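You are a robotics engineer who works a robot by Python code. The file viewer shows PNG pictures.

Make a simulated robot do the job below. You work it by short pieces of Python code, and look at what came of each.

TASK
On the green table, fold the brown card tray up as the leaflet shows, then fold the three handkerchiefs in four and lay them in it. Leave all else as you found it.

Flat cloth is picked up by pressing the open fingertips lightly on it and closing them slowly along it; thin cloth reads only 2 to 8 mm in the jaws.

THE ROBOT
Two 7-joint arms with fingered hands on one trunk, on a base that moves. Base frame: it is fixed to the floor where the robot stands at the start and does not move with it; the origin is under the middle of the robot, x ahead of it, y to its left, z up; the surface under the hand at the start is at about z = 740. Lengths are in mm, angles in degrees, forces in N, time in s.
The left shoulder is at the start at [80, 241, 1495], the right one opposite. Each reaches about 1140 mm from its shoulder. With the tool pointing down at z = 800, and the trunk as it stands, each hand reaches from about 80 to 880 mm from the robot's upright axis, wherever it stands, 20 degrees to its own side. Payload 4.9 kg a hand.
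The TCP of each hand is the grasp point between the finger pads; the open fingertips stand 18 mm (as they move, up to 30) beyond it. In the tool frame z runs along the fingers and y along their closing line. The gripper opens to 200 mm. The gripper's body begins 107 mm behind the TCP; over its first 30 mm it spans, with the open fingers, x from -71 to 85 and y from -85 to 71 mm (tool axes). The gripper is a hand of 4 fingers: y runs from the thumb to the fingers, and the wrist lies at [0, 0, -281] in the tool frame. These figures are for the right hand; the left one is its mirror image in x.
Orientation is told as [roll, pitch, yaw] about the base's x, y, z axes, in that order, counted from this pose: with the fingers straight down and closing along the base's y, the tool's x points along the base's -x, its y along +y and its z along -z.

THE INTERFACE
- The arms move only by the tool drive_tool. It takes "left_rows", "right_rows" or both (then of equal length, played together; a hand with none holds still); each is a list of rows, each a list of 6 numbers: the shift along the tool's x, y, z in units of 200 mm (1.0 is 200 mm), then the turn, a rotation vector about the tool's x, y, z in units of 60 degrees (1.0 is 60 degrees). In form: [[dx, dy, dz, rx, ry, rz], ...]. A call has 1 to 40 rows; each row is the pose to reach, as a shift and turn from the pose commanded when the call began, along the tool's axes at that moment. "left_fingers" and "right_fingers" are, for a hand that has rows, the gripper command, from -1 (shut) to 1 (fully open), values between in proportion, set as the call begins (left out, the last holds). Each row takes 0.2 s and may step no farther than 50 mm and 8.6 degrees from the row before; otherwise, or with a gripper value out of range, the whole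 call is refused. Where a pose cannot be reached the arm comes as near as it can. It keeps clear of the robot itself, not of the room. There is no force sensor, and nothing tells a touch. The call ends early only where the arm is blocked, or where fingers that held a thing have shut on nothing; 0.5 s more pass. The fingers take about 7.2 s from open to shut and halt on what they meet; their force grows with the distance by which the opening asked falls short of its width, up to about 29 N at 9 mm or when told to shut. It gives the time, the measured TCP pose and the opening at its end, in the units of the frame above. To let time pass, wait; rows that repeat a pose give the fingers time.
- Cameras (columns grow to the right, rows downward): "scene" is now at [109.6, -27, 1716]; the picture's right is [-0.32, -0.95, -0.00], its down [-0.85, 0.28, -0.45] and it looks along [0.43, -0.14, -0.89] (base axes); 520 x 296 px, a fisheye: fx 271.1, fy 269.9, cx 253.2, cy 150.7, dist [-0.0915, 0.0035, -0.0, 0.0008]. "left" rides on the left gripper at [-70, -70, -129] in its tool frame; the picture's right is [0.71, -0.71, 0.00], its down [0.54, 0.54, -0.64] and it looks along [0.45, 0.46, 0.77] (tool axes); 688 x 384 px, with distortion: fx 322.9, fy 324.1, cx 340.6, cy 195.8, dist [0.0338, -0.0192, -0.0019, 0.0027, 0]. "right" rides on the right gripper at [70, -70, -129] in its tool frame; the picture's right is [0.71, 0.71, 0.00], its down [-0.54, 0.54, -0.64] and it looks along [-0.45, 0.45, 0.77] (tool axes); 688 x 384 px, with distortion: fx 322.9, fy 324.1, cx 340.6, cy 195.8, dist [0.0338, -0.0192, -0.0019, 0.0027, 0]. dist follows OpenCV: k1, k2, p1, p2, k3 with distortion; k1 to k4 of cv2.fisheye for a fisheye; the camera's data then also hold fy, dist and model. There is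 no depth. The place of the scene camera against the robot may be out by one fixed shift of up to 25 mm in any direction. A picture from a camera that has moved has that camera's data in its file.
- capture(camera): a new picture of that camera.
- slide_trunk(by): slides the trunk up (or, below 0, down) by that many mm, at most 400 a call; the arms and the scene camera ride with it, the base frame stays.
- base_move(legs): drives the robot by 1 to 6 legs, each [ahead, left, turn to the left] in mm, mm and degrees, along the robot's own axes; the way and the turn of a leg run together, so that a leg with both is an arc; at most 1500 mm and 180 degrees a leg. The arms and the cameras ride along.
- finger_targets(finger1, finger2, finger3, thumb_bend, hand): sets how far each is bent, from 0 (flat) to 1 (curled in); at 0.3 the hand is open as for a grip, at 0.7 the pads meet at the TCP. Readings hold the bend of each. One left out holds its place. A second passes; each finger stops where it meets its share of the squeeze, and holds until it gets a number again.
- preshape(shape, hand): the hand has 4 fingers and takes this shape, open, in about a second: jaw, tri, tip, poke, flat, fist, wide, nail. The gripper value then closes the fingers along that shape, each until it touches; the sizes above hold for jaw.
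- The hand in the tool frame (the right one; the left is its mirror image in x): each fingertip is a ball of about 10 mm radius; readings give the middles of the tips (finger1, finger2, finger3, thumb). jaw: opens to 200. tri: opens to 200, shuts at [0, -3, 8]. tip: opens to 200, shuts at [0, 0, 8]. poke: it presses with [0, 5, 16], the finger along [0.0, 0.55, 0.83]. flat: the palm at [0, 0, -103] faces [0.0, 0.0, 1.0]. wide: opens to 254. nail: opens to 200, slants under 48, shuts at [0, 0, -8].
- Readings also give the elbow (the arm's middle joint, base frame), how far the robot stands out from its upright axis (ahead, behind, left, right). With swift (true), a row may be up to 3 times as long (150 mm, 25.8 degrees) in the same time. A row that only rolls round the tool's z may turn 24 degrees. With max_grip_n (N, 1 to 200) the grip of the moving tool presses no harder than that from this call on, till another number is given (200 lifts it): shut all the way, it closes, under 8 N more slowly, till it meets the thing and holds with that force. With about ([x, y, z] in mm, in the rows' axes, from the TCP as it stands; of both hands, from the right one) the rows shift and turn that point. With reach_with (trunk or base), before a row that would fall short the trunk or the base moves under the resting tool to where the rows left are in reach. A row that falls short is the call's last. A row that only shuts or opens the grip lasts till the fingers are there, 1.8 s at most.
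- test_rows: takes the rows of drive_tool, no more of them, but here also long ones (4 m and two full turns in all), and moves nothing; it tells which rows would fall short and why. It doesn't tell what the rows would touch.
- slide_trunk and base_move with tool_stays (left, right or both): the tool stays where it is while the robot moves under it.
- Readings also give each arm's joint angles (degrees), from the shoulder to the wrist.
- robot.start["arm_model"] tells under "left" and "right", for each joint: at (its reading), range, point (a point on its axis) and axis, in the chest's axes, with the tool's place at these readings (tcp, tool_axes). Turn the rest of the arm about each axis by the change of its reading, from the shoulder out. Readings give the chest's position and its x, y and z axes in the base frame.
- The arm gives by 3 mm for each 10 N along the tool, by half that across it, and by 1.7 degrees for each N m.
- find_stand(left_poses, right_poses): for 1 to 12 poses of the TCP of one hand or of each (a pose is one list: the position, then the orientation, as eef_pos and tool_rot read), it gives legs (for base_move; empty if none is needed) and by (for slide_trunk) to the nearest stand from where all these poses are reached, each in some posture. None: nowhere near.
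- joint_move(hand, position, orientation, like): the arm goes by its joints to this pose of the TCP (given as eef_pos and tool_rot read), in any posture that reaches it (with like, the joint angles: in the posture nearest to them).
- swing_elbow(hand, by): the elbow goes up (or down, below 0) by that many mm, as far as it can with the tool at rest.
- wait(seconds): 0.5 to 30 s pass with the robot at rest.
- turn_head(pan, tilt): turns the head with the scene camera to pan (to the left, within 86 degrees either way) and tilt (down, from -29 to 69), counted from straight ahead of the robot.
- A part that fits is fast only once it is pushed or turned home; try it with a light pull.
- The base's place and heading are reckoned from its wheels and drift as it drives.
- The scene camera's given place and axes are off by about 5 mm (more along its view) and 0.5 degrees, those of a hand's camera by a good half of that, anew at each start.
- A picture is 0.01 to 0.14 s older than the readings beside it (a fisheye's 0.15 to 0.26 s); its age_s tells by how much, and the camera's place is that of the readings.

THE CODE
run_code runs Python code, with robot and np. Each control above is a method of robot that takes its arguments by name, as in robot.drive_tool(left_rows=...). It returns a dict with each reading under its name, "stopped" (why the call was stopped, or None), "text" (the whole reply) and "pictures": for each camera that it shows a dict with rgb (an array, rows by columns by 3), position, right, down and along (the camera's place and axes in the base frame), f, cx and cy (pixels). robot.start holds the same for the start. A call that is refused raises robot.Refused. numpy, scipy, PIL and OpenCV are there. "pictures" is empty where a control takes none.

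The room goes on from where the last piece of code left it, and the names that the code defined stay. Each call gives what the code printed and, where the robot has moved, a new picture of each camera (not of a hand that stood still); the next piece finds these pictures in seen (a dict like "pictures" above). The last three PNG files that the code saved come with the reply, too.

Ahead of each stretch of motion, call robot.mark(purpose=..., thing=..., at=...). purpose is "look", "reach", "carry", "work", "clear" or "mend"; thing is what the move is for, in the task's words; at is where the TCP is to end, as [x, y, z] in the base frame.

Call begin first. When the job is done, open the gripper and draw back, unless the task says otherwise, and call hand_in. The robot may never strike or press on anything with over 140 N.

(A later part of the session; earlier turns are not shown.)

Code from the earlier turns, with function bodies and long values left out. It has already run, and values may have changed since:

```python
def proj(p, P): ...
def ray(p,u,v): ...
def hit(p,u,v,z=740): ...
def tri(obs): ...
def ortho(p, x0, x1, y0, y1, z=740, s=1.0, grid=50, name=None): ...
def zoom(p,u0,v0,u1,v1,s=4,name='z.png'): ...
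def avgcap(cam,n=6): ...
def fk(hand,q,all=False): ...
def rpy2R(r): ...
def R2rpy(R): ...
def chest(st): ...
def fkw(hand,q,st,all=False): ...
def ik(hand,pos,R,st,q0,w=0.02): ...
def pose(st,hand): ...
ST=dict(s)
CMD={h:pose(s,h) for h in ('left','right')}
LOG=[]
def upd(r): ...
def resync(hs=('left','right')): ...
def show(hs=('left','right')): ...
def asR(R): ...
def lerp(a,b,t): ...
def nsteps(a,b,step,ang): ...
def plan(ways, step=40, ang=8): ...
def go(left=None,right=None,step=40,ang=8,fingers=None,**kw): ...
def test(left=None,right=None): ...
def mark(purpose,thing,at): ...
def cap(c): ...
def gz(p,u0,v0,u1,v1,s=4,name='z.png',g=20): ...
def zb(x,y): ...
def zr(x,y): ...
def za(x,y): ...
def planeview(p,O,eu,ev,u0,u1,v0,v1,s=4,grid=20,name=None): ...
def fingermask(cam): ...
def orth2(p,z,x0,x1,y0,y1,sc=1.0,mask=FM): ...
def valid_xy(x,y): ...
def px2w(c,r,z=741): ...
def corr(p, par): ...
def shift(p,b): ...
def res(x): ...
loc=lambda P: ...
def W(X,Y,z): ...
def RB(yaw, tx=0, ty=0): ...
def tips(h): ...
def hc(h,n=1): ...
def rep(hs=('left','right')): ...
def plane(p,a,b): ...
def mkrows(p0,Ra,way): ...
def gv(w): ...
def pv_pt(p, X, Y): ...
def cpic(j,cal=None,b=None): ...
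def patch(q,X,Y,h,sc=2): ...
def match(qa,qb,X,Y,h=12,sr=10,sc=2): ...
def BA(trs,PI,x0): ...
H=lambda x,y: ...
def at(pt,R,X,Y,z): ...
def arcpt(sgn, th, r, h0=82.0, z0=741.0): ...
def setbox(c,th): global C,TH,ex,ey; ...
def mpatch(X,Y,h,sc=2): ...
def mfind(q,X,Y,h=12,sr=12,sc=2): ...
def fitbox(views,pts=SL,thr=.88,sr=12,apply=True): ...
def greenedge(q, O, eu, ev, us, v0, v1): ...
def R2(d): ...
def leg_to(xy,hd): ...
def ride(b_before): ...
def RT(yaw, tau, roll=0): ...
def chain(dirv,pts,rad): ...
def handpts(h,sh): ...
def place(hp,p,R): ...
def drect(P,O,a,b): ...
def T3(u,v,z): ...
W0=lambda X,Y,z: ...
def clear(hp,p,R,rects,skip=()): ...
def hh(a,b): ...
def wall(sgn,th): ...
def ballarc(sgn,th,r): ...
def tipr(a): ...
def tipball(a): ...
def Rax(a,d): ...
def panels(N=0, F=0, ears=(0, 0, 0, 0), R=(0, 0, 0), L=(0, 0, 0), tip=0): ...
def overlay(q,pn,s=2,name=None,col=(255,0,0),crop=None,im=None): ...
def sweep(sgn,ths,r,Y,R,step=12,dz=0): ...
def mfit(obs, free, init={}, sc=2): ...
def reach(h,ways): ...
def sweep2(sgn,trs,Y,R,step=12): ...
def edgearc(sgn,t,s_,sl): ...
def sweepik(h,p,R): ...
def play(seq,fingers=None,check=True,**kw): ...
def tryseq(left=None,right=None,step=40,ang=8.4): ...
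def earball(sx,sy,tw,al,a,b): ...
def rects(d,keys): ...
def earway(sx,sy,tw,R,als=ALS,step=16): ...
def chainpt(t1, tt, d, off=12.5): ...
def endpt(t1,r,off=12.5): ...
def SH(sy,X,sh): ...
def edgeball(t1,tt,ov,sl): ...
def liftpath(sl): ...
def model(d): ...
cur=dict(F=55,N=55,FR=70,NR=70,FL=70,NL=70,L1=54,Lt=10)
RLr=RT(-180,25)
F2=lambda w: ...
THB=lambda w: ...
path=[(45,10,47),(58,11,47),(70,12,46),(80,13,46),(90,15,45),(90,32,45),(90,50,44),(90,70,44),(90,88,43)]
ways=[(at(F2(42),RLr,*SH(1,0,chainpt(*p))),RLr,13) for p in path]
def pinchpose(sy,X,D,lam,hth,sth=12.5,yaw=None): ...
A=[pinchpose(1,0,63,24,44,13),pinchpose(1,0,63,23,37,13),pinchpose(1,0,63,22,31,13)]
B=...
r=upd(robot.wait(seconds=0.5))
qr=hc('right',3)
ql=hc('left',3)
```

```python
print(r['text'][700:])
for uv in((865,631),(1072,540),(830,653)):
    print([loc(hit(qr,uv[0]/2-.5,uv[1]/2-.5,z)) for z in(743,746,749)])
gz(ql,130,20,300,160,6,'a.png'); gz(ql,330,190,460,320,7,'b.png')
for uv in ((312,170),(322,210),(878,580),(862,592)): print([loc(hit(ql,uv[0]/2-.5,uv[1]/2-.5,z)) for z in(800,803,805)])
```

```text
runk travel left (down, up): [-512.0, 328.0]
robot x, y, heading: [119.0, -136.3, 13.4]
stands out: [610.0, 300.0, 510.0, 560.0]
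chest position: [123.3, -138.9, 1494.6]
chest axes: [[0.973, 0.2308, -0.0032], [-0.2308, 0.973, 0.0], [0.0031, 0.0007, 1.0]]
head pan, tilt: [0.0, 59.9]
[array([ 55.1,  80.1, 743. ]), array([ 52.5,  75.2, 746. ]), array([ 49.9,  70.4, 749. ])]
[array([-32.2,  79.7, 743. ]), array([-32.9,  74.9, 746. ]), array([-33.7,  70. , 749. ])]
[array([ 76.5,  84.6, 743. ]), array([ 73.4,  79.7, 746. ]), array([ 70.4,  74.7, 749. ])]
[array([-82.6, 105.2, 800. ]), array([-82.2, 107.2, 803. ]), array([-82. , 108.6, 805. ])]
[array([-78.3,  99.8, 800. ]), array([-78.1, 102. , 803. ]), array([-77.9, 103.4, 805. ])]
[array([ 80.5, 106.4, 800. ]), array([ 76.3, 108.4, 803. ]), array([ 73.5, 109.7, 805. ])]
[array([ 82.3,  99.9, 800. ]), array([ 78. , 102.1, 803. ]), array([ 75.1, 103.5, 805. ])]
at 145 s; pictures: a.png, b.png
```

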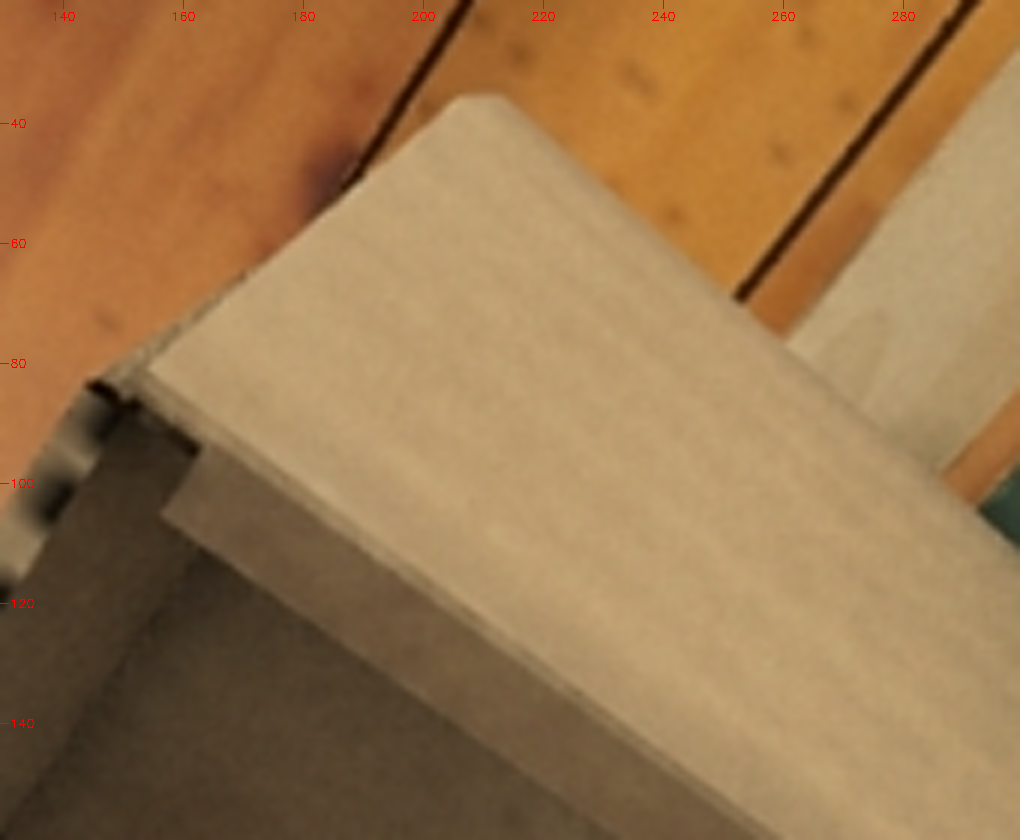

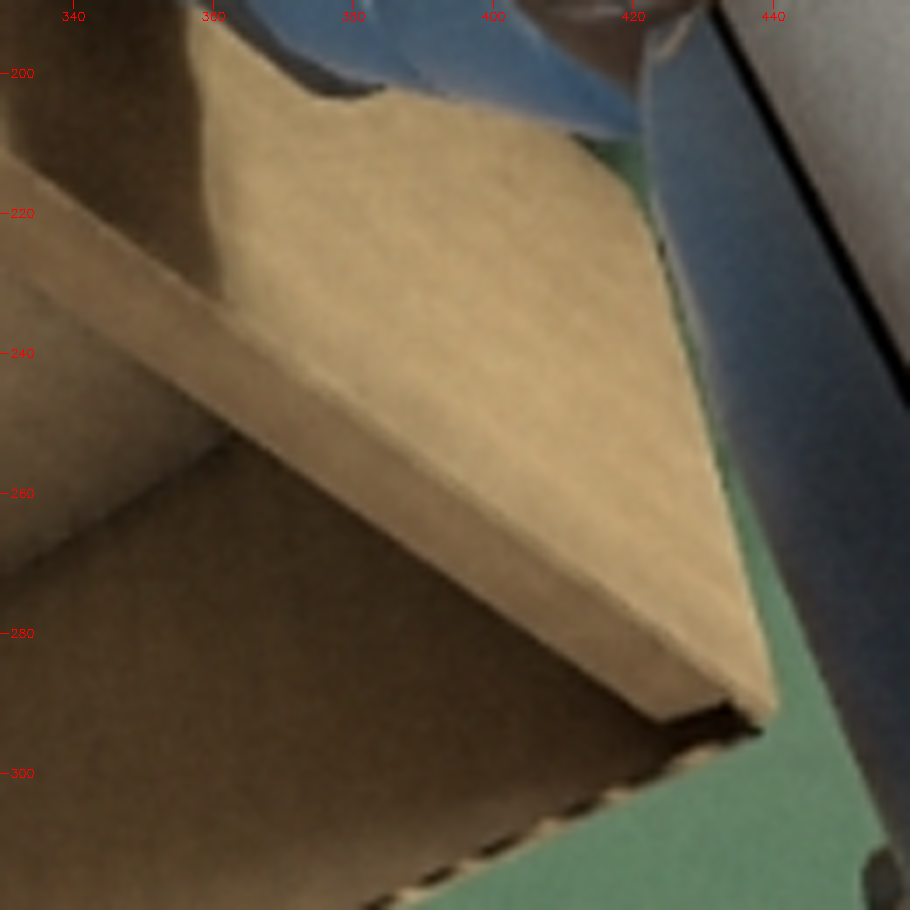

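```python
from scipy.optimize import brentq
def pair(q,a,b,wd):
    z=brentq(lambda z:np.linalg.norm(hit(q,*a,z)-hit(q,*b,z))-wd,700,850); return loc(hit(q,*a,z)),loc(hit(q,*b,z))
print('strip outer',pair(ql,(162.6,94.3),(433.4,289.3),156.6))
print('strip inner',pair(ql,(156.2,105.2),(423.3,292.6),156.6))
print('end top',pair(ql,(153.6,81.2),(440,290.5),165))
print('end bottom',pair(ql,(209,35),(419.5,217),165))
print(loc(ql['position']))
print([l[:60] for l in LOG[-3:]])
print(robot.start.keys())
```

```text
strip outer (array([-79.4, 104.3, 800.9]), array([ 77.2, 105.1, 800.9]))
strip inner (array([-79.3,  98.4, 799.8]), array([ 77.3,  98.5, 799.8]))
end top (array([-83.5, 106. , 800.3]), array([ 81.5, 106.7, 800.3]))
end bottom (array([-83.4, 105.5, 740.9]), array([ 81.6, 106.7, 740.9]))
[-68.8 176.6 906. ]
['time: 141.4\nleft_eef_pos: [555.1, 19.6, 816.5]\nleft_tool_rot', 'time: 142.6\nleft_eef_pos: [555.4, 17.2, 795.1]\nleft_tool_rot', 'time: 144.4\nleft_eef_pos: [553.3, 28.1, 775.4]\nleft_tool_rot']
dict_keys(['stopped', 'text', 'time', 'left_eef_pos', 'left_tool_rot', 'left_width', 'left_shape', 'left_bend', 'left_fingertips', 'left_joint angles', 'left_elbow', 'right_eef_pos', 'right_tool_rot', 'right_width', 'right_shape', 'right_bend', 'right_fingertips', 'right_joint angles', 'right_elbow', 'trunk travel left (down, up)', 'robot x, y, heading', 'stands out', 'chest position', 'chest axes', 'head pan, tilt', 'pictures', 'arm_model'])
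at 145 s; pictures: none, as the robot has not moved
```

```python
R0=RT(-180,0)
mark('work','card tray left inner wall',W(0,108,766))
seq={'left':[(W(0,y,z),R0) for y,z in((104.5,770),(105,765),(106,763.5),(108,764.5),(109,766))],'right':[(W(0.5,-86,z),RB(0)) for z in(752,750,750,750,750)]}
r=play(seq); print(r['text'][:80], r['text'][-200:]); rep()
qr=hc('right',2); ql=hc('left',2); overlay(ql,model(cur),2,'a.png'); zoom(qr,380,220,600,384,5,'c.png');
```

```text
Traceback (most recent call last):
  File "code87", line 4, in <module>
    r=play(seq); print(r['text'][:80], r['text'][-200:]); rep()
  File "code47", line 11, in play
    r=upd(robot.drive_tool(**a,**kw)); LOG.append(r['text'])
          ~~~~~~~~~~~~~~~~^^^^^^^^^^
Refused: row 1 steps farther than a row can; nothing moved
at 145 s; pictures: scene
```

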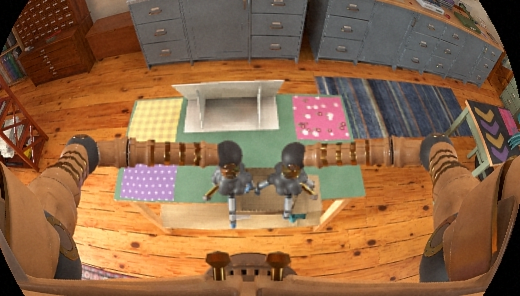

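```python
import types
def gl(f):
    s=set(f.__code__.co_names)
    for c in f.__code__.co_consts:
        if isinstance(c,types.CodeType): s|=set(c.co_names)
    return s
used=set()
for k,v in list(globals().items()):
    if isinstance(v,types.FunctionType) and v.__globals__ is globals(): used|={n for n in gl(v) if n in globals() and not callable(globals()[n]) and not isinstance(globals()[n],types.ModuleType)}
print(sorted(used))
```

```text
['AM', 'B', 'C', 'C0', 'CAL', 'CMD', 'DEF', 'FSH', 'LOG', 'PBc', 'PK', 'PKh', 'R0', 'RAYS', 'ST', 'T', 'TH', 'ZC', 'b0', 'ex', 'ex0', 'ey', 'ey0', 'ez', 'pics', 'pics2', 'robot', 'roll', 'tracks', 'uT', 'vT']
at 145 s; pictures: none, as the robot has not moved
```

```python
R0=np.diag([-1.,1,-1])
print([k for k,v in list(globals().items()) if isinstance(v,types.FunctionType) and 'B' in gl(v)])
print(np.abs(pose(ST,'left')[1]-CMD['left'][1]).max(), np.abs(RT(-180,0)-CMD['left'][1]).max())
RL0=RT(-180,0)
assert np.abs(RL0-CMD['left'][1]).max()<.01
mark('work','card tray left inner wall',W(0,108,766))
seq={'left':[(W(0,y,z),RL0) for y,z in((104.5,770),(105,765),(106,763.5),(108,764.5),(109,766))],'right':[(W(0.5,-86,z),RB(0)) for z in(752,750,750,750,750)]}
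r=play(seq); print(r['text'][:80], r['text'][-200:]); rep()
qr=hc('right',2); ql=hc('left',2); overlay(ql,model(cur),2,'a.png'); zoom(qr,380,220,600,384,5,'c.png');
```

```text
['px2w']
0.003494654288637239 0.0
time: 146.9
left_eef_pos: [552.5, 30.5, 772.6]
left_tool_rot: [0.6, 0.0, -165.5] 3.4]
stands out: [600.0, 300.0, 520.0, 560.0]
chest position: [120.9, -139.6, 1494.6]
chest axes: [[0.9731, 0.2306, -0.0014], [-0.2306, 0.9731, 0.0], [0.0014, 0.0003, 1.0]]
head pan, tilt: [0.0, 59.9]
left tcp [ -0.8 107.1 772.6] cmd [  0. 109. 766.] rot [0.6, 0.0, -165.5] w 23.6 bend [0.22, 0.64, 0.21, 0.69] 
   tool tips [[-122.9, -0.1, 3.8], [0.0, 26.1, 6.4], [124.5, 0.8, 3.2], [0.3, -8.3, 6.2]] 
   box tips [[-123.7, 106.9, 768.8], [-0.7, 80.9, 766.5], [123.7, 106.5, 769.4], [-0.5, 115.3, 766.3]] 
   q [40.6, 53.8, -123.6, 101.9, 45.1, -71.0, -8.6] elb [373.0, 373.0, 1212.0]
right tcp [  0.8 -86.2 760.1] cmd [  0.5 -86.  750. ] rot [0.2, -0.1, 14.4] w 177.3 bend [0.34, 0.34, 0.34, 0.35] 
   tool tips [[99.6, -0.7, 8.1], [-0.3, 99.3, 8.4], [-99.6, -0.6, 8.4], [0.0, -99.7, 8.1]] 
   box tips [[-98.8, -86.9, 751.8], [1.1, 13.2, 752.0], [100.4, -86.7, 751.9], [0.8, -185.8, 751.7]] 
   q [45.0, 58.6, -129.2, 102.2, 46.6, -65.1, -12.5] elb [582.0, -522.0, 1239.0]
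at 147 s; pictures: scene, a.png, c.png
```

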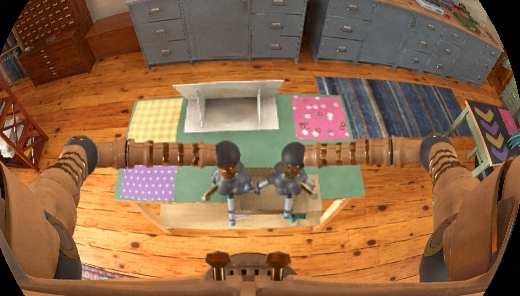

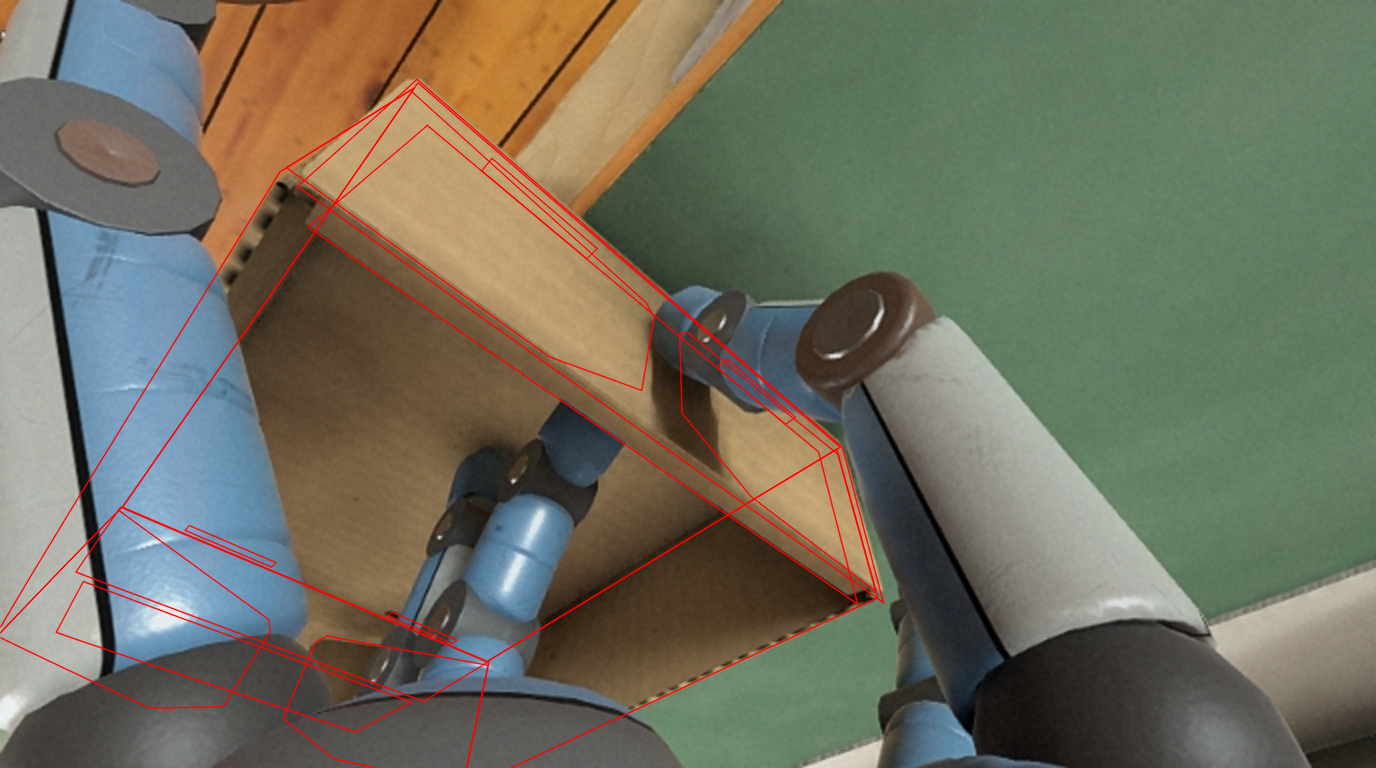

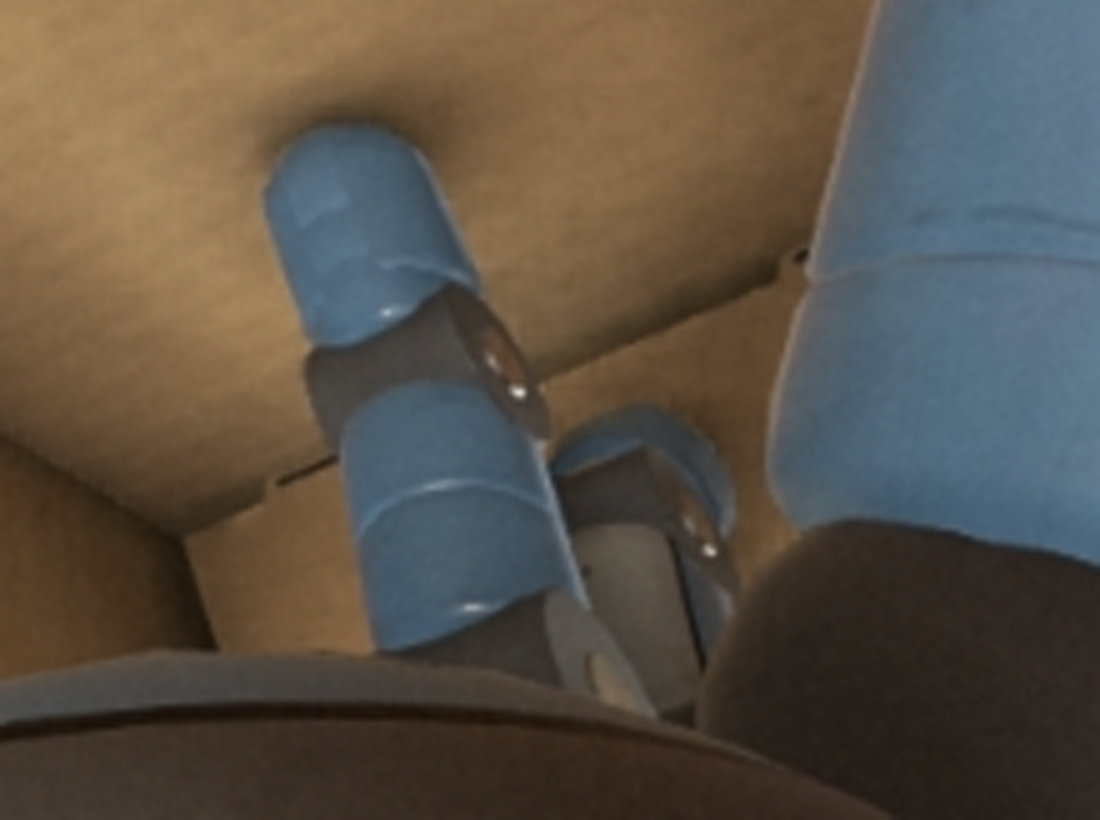

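```python
mark('work','card tray left inner wall',W(0,116,777))
r=play({'left':[(W(0,y,z),RL0) for y,z in((109,772),(110,776),(113,777),(116,777))]}); print(r['text'][:80], r['text'][-200:]); rep()
qr=hc('right',2); ql=hc('left',2); overlay(ql,model(cur),2,'a.png'); zoom(qr,380,220,600,384,5,'c.png');
```

```text
time: 148.2
left_eef_pos: [550.1, 36.7, 774.9]
left_tool_rot: [0.0, -0.2, -165.5 .4]
stands out: [590.0, 300.0, 520.0, 560.0]
chest position: [122.9, -139.6, 1494.6]
chest axes: [[0.973, 0.2306, -0.0028], [-0.2306, 0.973, 0.0003], [0.0028, 0.0003, 1.0]]
head pan, tilt: [0.0, 59.9]
left tcp [ -1.5 113.7 774.9] cmd [  0. 116. 777.] rot [0.0, -0.2, -165.5] w 19.4 bend [0.26, 0.67, 0.26, 0.73] 
   tool tips [[-115.4, -0.1, 6.7], [0.4, 20.2, 3.9], [116.0, -0.5, 6.3], [-0.4, -2.4, 2.5]] 
   box tips [[-117.0, 113.6, 768.6], [-1.1, 93.5, 771.0], [114.4, 114.4, 768.2], [-2.0, 116.1, 772.4]] 
   q [41.2, 54.2, -124.0, 102.7, 45.2, -71.7, -8.5] elb [372.0, 377.0, 1215.0]
right tcp [  1.  -85.9 760.7] cmd [  0.5 -86.  750. ] rot [0.3, -0.1, 14.4] w 177.7 bend [0.35, 0.34, 0.34, 0.35] 
   tool tips [[98.2, 0.5, 8.2], [1.0, 99.5, 7.7], [-99.6, -0.6, 8.4], [0.2, -97.9, 8.8]] 
   box tips [[-97.2, -85.4, 752.3], [0.0, 13.6, 753.5], [100.6, -86.5, 752.5], [0.9, -183.8, 751.4]] 
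   q [45.1, 58.7, -129.2, 102.6, 46.4, -65.2, -12.2] elb [582.0, -523.0, 1240.0]
at 148 s; pictures: scene, left, a.png, c.png
```

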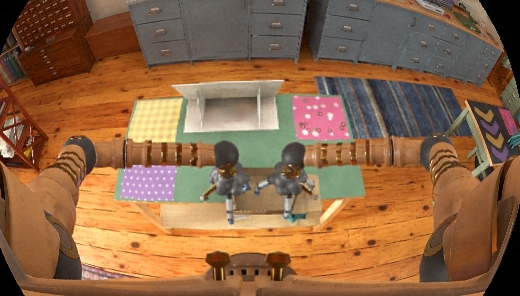

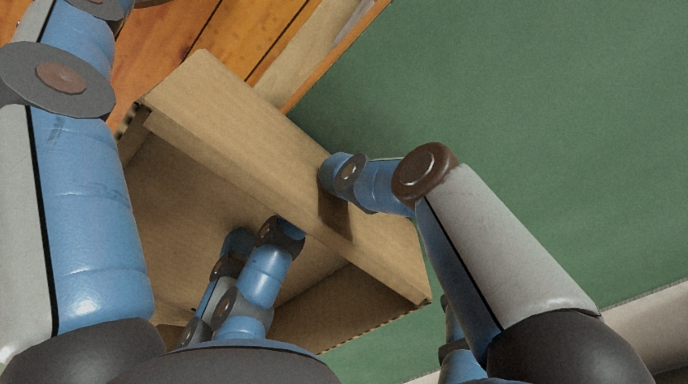

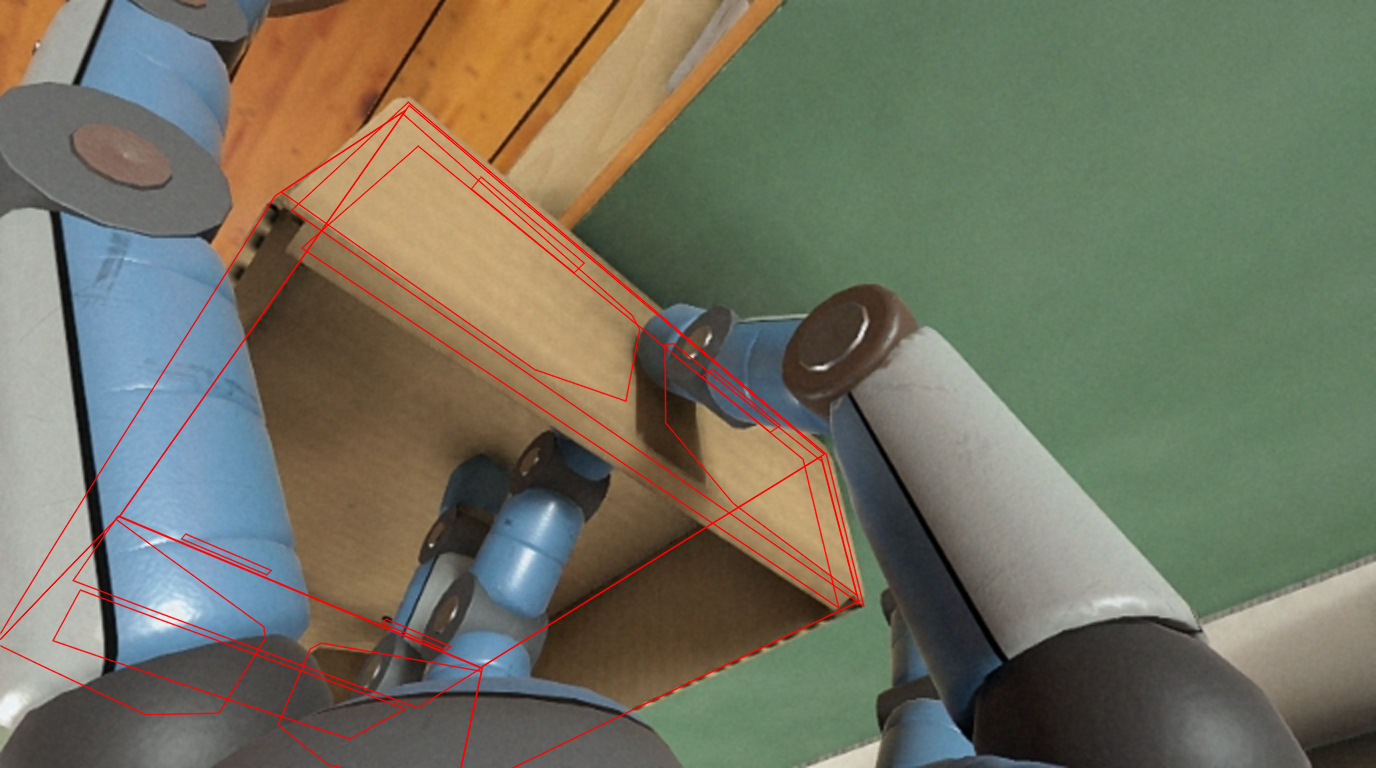

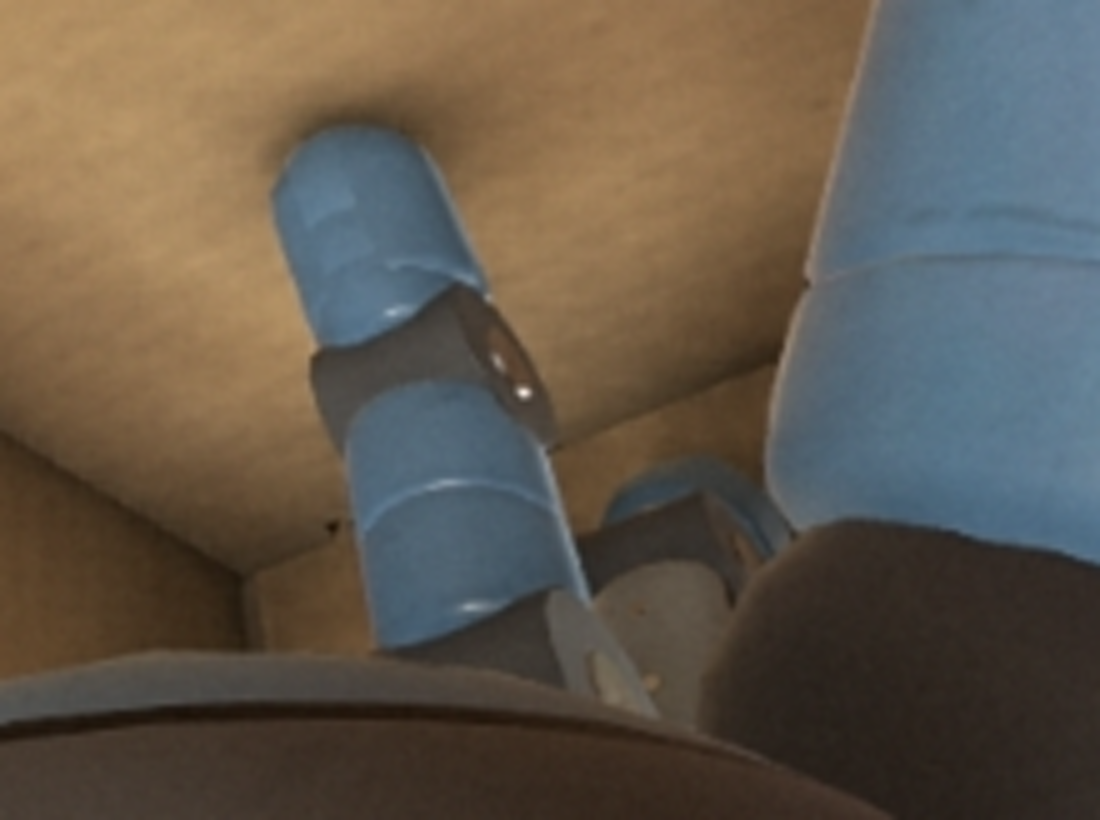

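```python
print(r['text'])
ql=hc('left',4)
gz(ql,120,40,240,150,8,'a.png'); gz(ql,370,210,460,320,8,'b.png'); qr=hc('right',4); gz(qr,410,300,470,360,14,'c.png')
```

```text
time: 148.2
left_eef_pos: [550.1, 36.7, 774.9]
left_tool_rot: [0.0, -0.2, -165.5]
left_width: 19.4
left_shape: tip
left_bend: [0.26, 0.67, 0.26, 0.73]
left_fingertips: [[-115.4, -0.1, 6.7], [0.4, 20.2, 3.9], [116.0, -0.5, 6.3], [-0.4, -2.4, 2.5]]
left_joint angles: [41.2, 54.2, -124.0, 102.7, 45.2, -71.7, -8.5]
left_elbow: [372.0, 377.0, 1215.0]
right_eef_pos: [602.2, -156.0, 760.7]
right_tool_rot: [0.3, -0.1, 14.4]
right_width: 177.7
right_shape: wide
right_bend: [0.35, 0.34, 0.34, 0.35]
right_fingertips: [[98.2, 0.5, 8.2], [1.0, 99.5, 7.7], [-99.6, -0.6, 8.4], [0.2, -97.9, 8.8]]
right_joint angles: [45.1, 58.7, -129.2, 102.6, 46.4, -65.2, -12.2]
right_elbow: [582.0, -523.0, 1240.0]
left joints allow a turn about the tool's z of: [190.0, -230.0]
trunk travel left (down, up): [-512.0, 328.0]
robot x, y, heading: [119.0, -136.4, 13.4]
stands out: [590.0, 300.0, 520.0, 560.0]
chest position: [122.9, -139.6, 1494.6]
chest axes: [[0.973, 0.2306, -0.0028], [-0.2306, 0.973, 0.0003], [0.0028, 0.0003, 1.0]]
head pan, tilt: [0.0, 59.9]
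at 148 s; pictures: a.png, b.png, c.png
```

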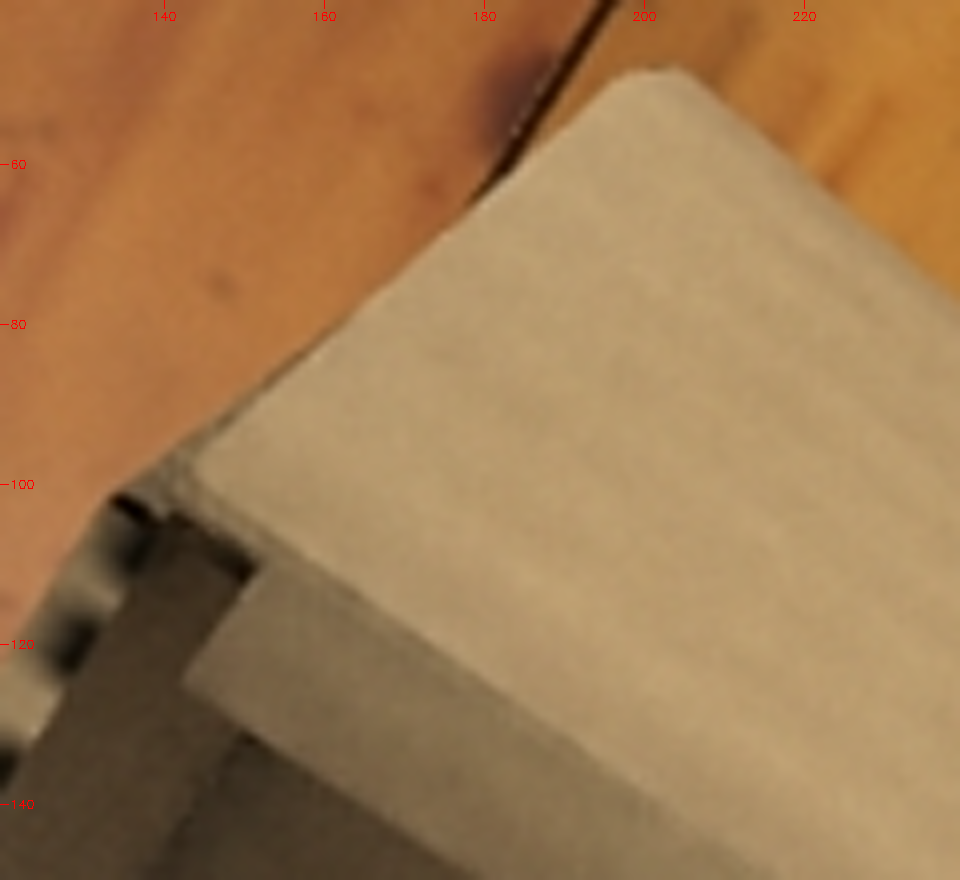

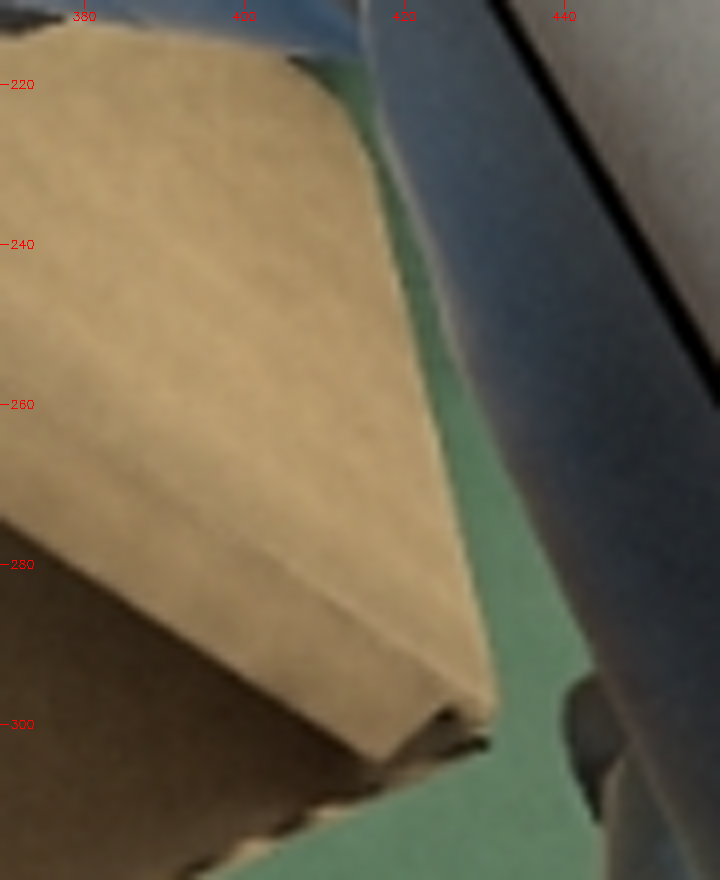

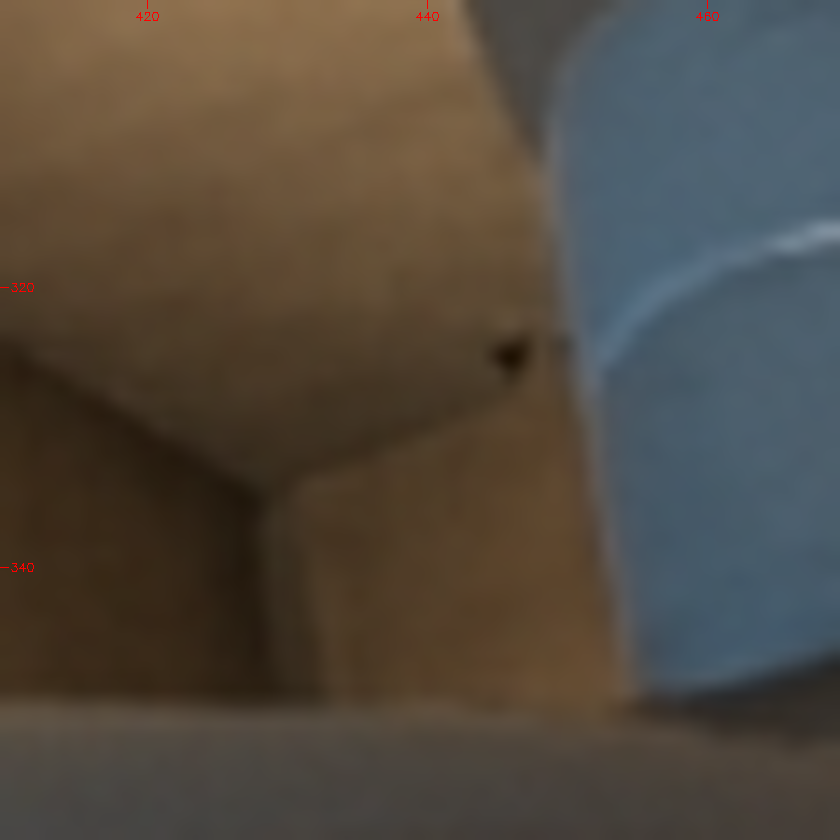

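```python
print('strip outer',pair(ql,(151.5,110.5),(425.5,297.3),156.6)); print('strip inner',pair(ql,(142.3,124.7),(416.3,304.6),156.6))
mark('work','card tray left inner wall',W(0,113,765))
r=play({'left':[(W(0,y,z),RL0) for y,z in((115,773),(114,769),(113,765))]}); print(r['text'][:80], r['text'][-200:]); rep(['left'])
ql=hc('left',3)
gz(ql,120,40,240,150,8,'a.png'); gz(ql,370,210,460,320,8,'b.png'); qr=hc('right',3); gz(qr,410,300,470,360,14,'c.png')
```

```text
strip outer (array([-80.1, 106.2, 802.7]), array([ 76.5, 107.5, 802.7]))
strip inner (array([-79.9, 100.1, 804.2]), array([ 76.7, 100.7, 804.2]))
time: 149.2
left_eef_pos: [550.4, 36.6, 771.9]
left_tool_rot: [0.2, -0.1, -165.4 
stands out: [590.0, 300.0, 520.0, 560.0]
chest position: [120.6, -139.1, 1495.6]
chest axes: [[0.9729, 0.2312, -0.0013], [-0.2312, 0.9729, -0.0002], [0.0012, 0.0005, 1.0]]
head pan, tilt: [0.0, 59.9]
left tcp [ -1.3 113.5 771.9] cmd [  0. 113. 765.] rot [0.2, -0.1, -165.4] w 18.9 bend [0.26, 0.68, 0.26, 0.74] 
   tool tips [[-115.4, -0.1, 6.7], [0.4, 20.2, 3.9], [116.0, -0.5, 6.3], [-0.2, -2.3, 4.3]] 
   box tips [[-116.7, 113.2, 765.4], [-0.8, 93.3, 768.1], [114.7, 114.4, 765.4], [-1.5, 115.8, 767.6]] 
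   q [40.7, 54.3, -124.2, 101.9, 45.3, -70.8, -8.4] elb [374.0, 375.9, 1216.0]
at 149 s; pictures: scene, left, a.png, b.png, c.png
```

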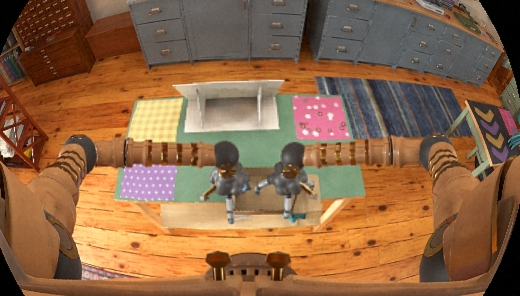

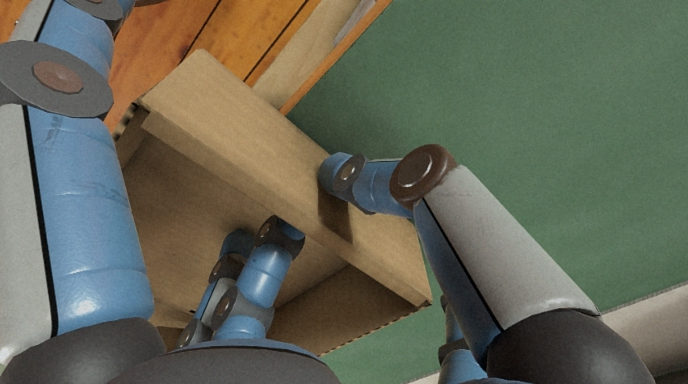

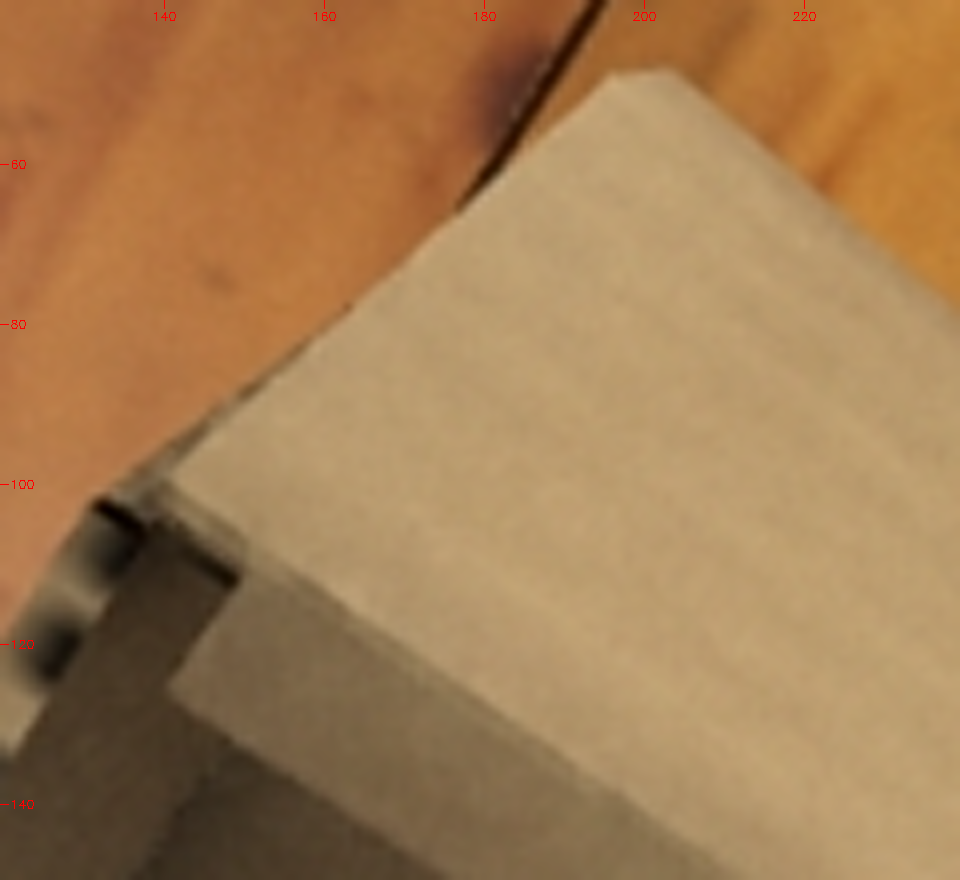

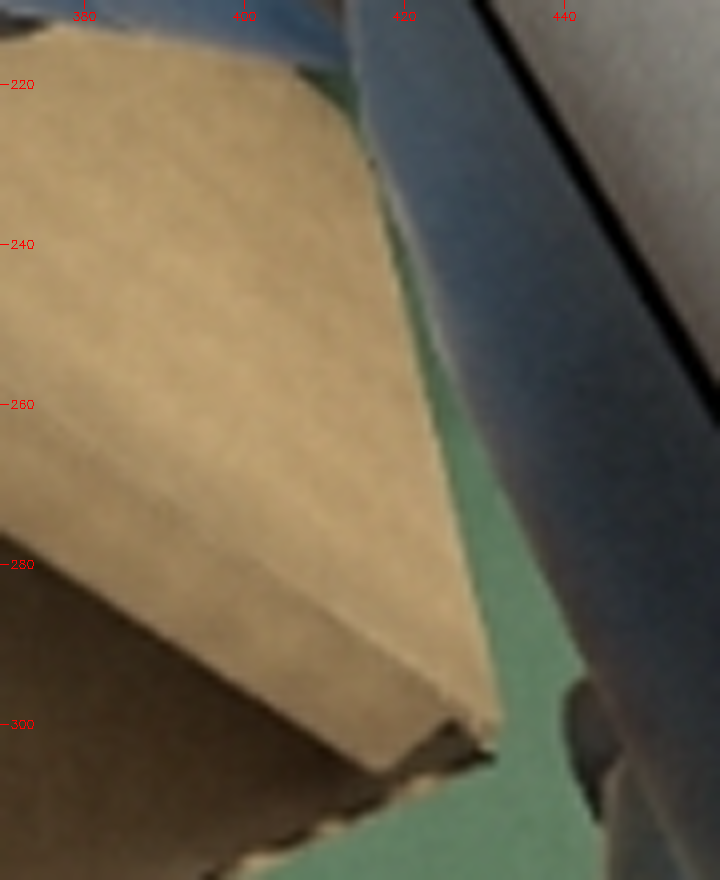

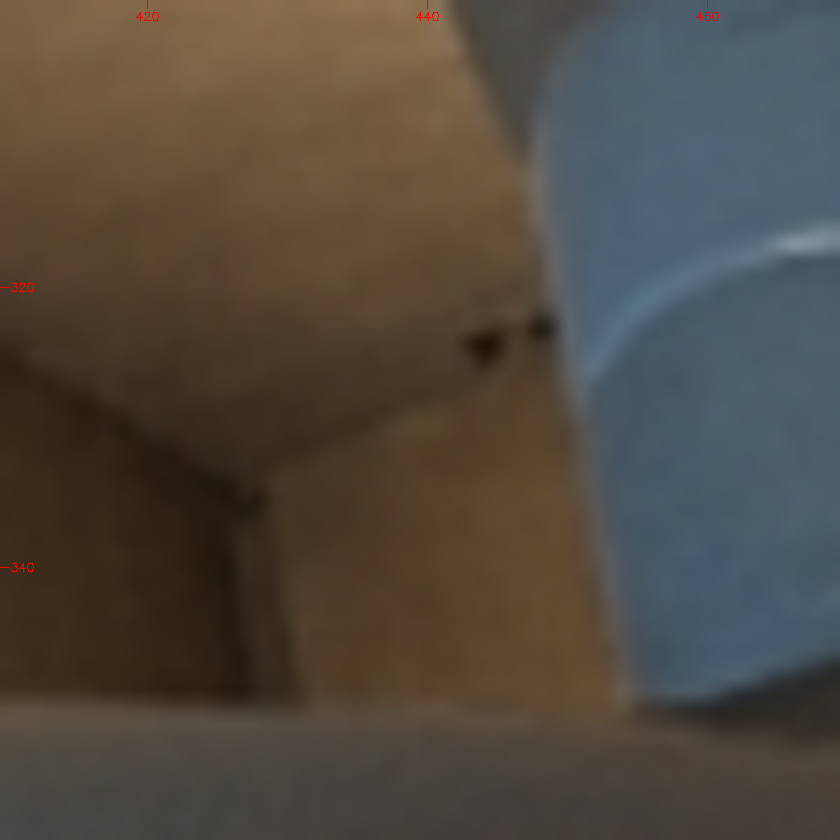

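```python
print('strip outer',pair(ql,(149.3,111.2),(426,299),156.6)); print('strip inner',pair(ql,(140.3,125.7),(416.6,306),156.6))
tp=np.array(ST['left_fingertips']); PP=np.array([0,(tp[1,1]+tp[3,1])/2,4.0]); p_,R_=pose(ST,'left'); PW=p_+R_@PP; print(PP,loc(PW))
def swiv(f,phi=41,yw=-9.5,dz=0):
    R=RB(-180+yw*f,0,-phi*f); return PW+np.array([0,0,dz])-R@PP,R
pe,Re=swiv(1)
for r_ in(116,100,85,78,72,65): print(r_,loc(pe+Re@np.array([r_,0,8.])))
print(loc(pe+Re@np.array([-115,0,7.])), loc(pe+Re@np.array([0,0,-281.])))
print(tryseq(left=[swiv(f) for f in np.linspace(0,1,8)]))
a=place(handpts('left',['open','shut','open','shut']),pe,Re); b=place(handpts('right',['hold']*4),*CMD['right']); print(hh(a,b))
```

```text
strip outer (array([-80.1, 106.4, 801.2]), array([ 76.5, 107.6, 801.2]))
strip inner (array([-79.8, 100.1, 802.4]), array([ 76.8, 100.7, 802.4]))
[0.   8.95 4.  ] [ -1.2 104.5 767.9]
116 [ 88.8  94.2 840.9]
100 [ 76.9  96.9 830.6]
85 [ 65.8  99.3 820.9]
78 [ 60.5 100.5 816.4]
72 [ 56.1 101.5 812.5]
65 [ 50.9 102.6 807.9]
[-83.8 132.3 692.2] [-187.1  113.4  984. ]
every row is in reach
(np.float64(49.5), np.str_('f2'), np.str_('f2'))
at 149 s; pictures: scene
```

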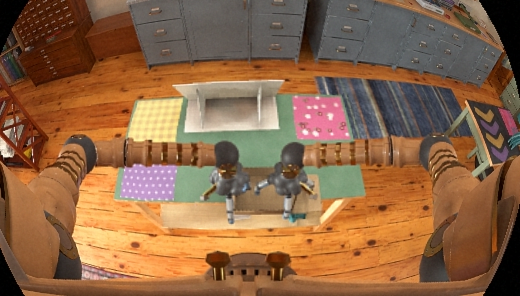

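```python
mark('work','card tray left inner wall top',pe)
r=play({'left':[swiv(f) for f in np.linspace(0,1,8)]}); rep(['left'])
ql=hc('left',2); qr=hc('right',2); overlay(ql,model(cur),2,'a.png'); gz(qr,380,220,600,384,5,'c.png')
```

```text
left tcp [ -3.4 113.4 772.5] cmd [ -2.8 113.4 771.9] rot [-8.2, 40.3, -178.1] w 18.5 bend [0.26, 0.68, 0.26, 0.74] 
   tool tips [[-115.4, -0.1, 6.7], [1.6, 20.6, 5.0], [116.0, -0.5, 6.3], [-0.2, -2.3, 4.3]] 
   box tips [[-84.9, 132.6, 692.8], [-1.4, 92.8, 767.5], [87.2, 94.8, 842.8], [-0.4, 115.7, 769.4]] 
   q [41.5, 49.0, -144.9, 108.2, -12.2, -81.6, 15.1] elb [342.0, 357.0, 1176.0]
at 151 s; pictures: scene, left, a.png, c.png
```

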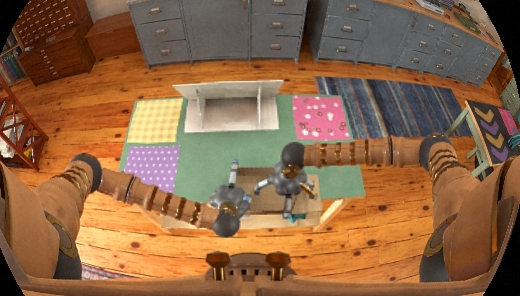

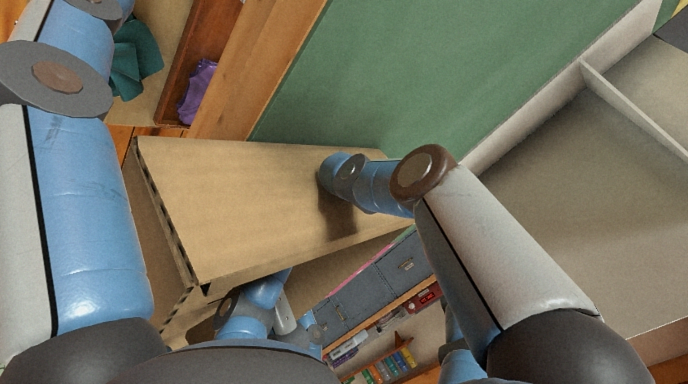

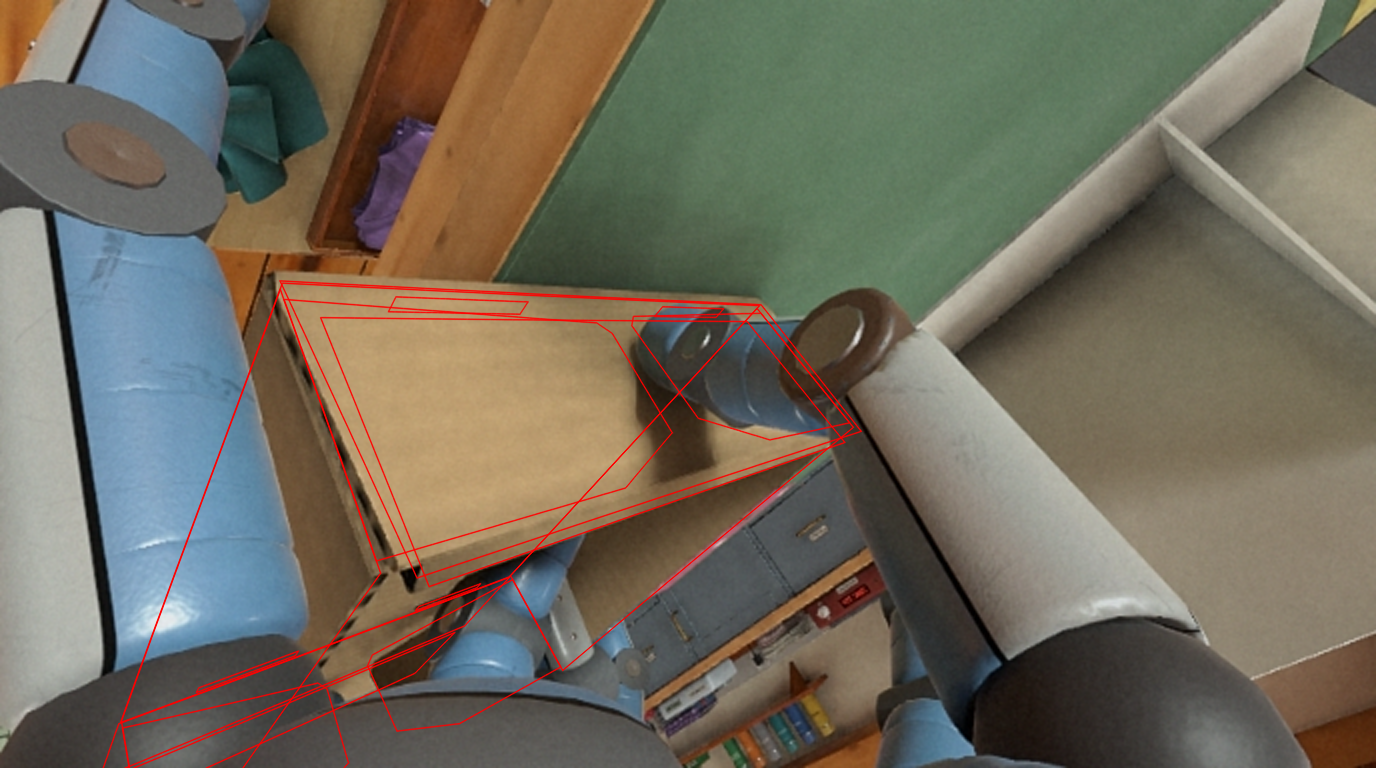

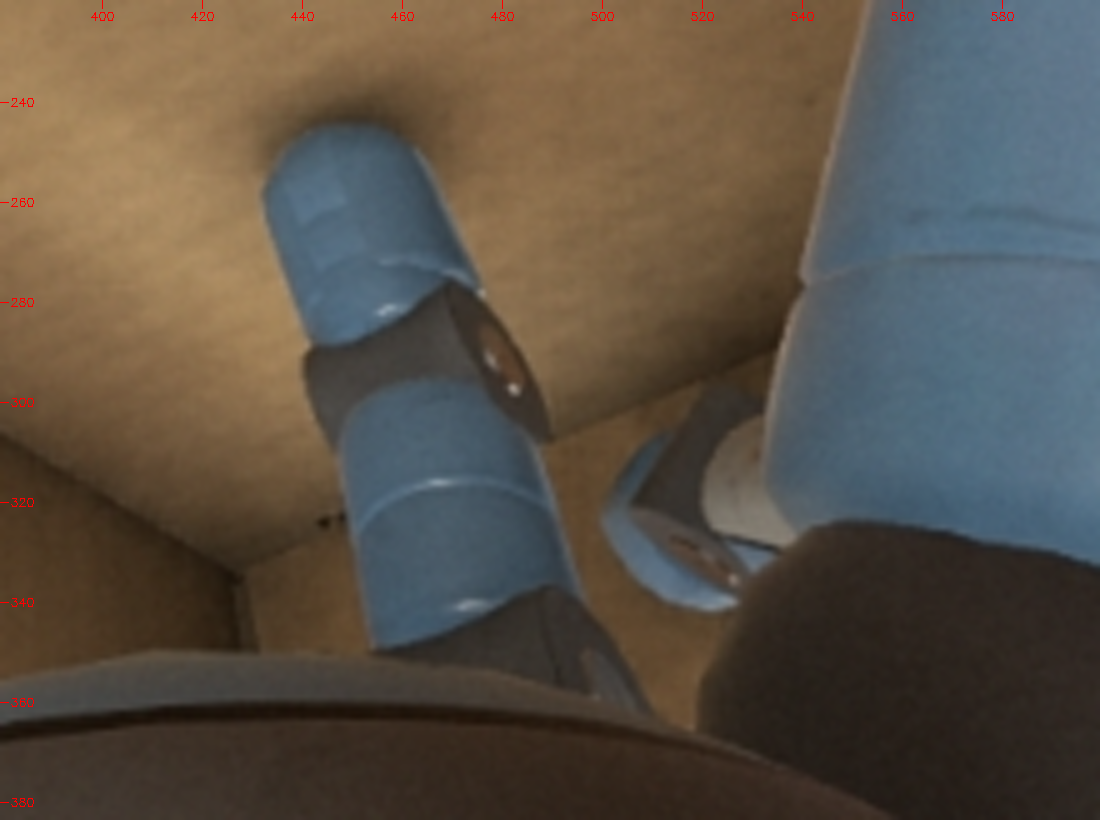

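```python
r=upd(robot.finger_targets(finger3=0.52,hand='left')); print(r['text'][:60],r['text'][-150:]); rep(['left'])
ql=hc('left',2); qr=hc('right',3); gz(ql,150,230,290,340,7,'a.png'); gz(qr,410,300,470,360,14,'c.png')
```

```text
time: 152.1
left_eef_pos: [548.3, 36.0, 772.5]
left_tool_rot  position: [121.8, -139.1, 1495.0]
chest axes: [[0.973, 0.2307, -0.0021], [-0.2307, 0.973, -0.0002], [0.002, 0.0006, 1.0]]
head pan, tilt: [0.0, 59.9]
left tcp [ -3.5 113.4 772.5] cmd [ -2.8 113.4 771.9] rot [-8.2, 40.1, -178.0] w 100.4 bend [0.26, 0.68, 0.42, 0.74] 
   tool tips [[-115.4, -0.1, 6.7], [1.6, 20.6, 5.0], [78.0, -0.5, 14.8], [-0.2, -2.3, 4.3]] 
   box tips [[-85.3, 132.5, 693.1], [-1.5, 92.9, 767.5], [64.5, 101.2, 811.6], [-0.5, 115.8, 769.4]] 
   q [41.5, 49.0, -144.8, 108.3, -12.0, -81.6, 14.9] elb [342.0, 357.0, 1176.0]
at 152 s; pictures: scene, left, a.png, c.png
```

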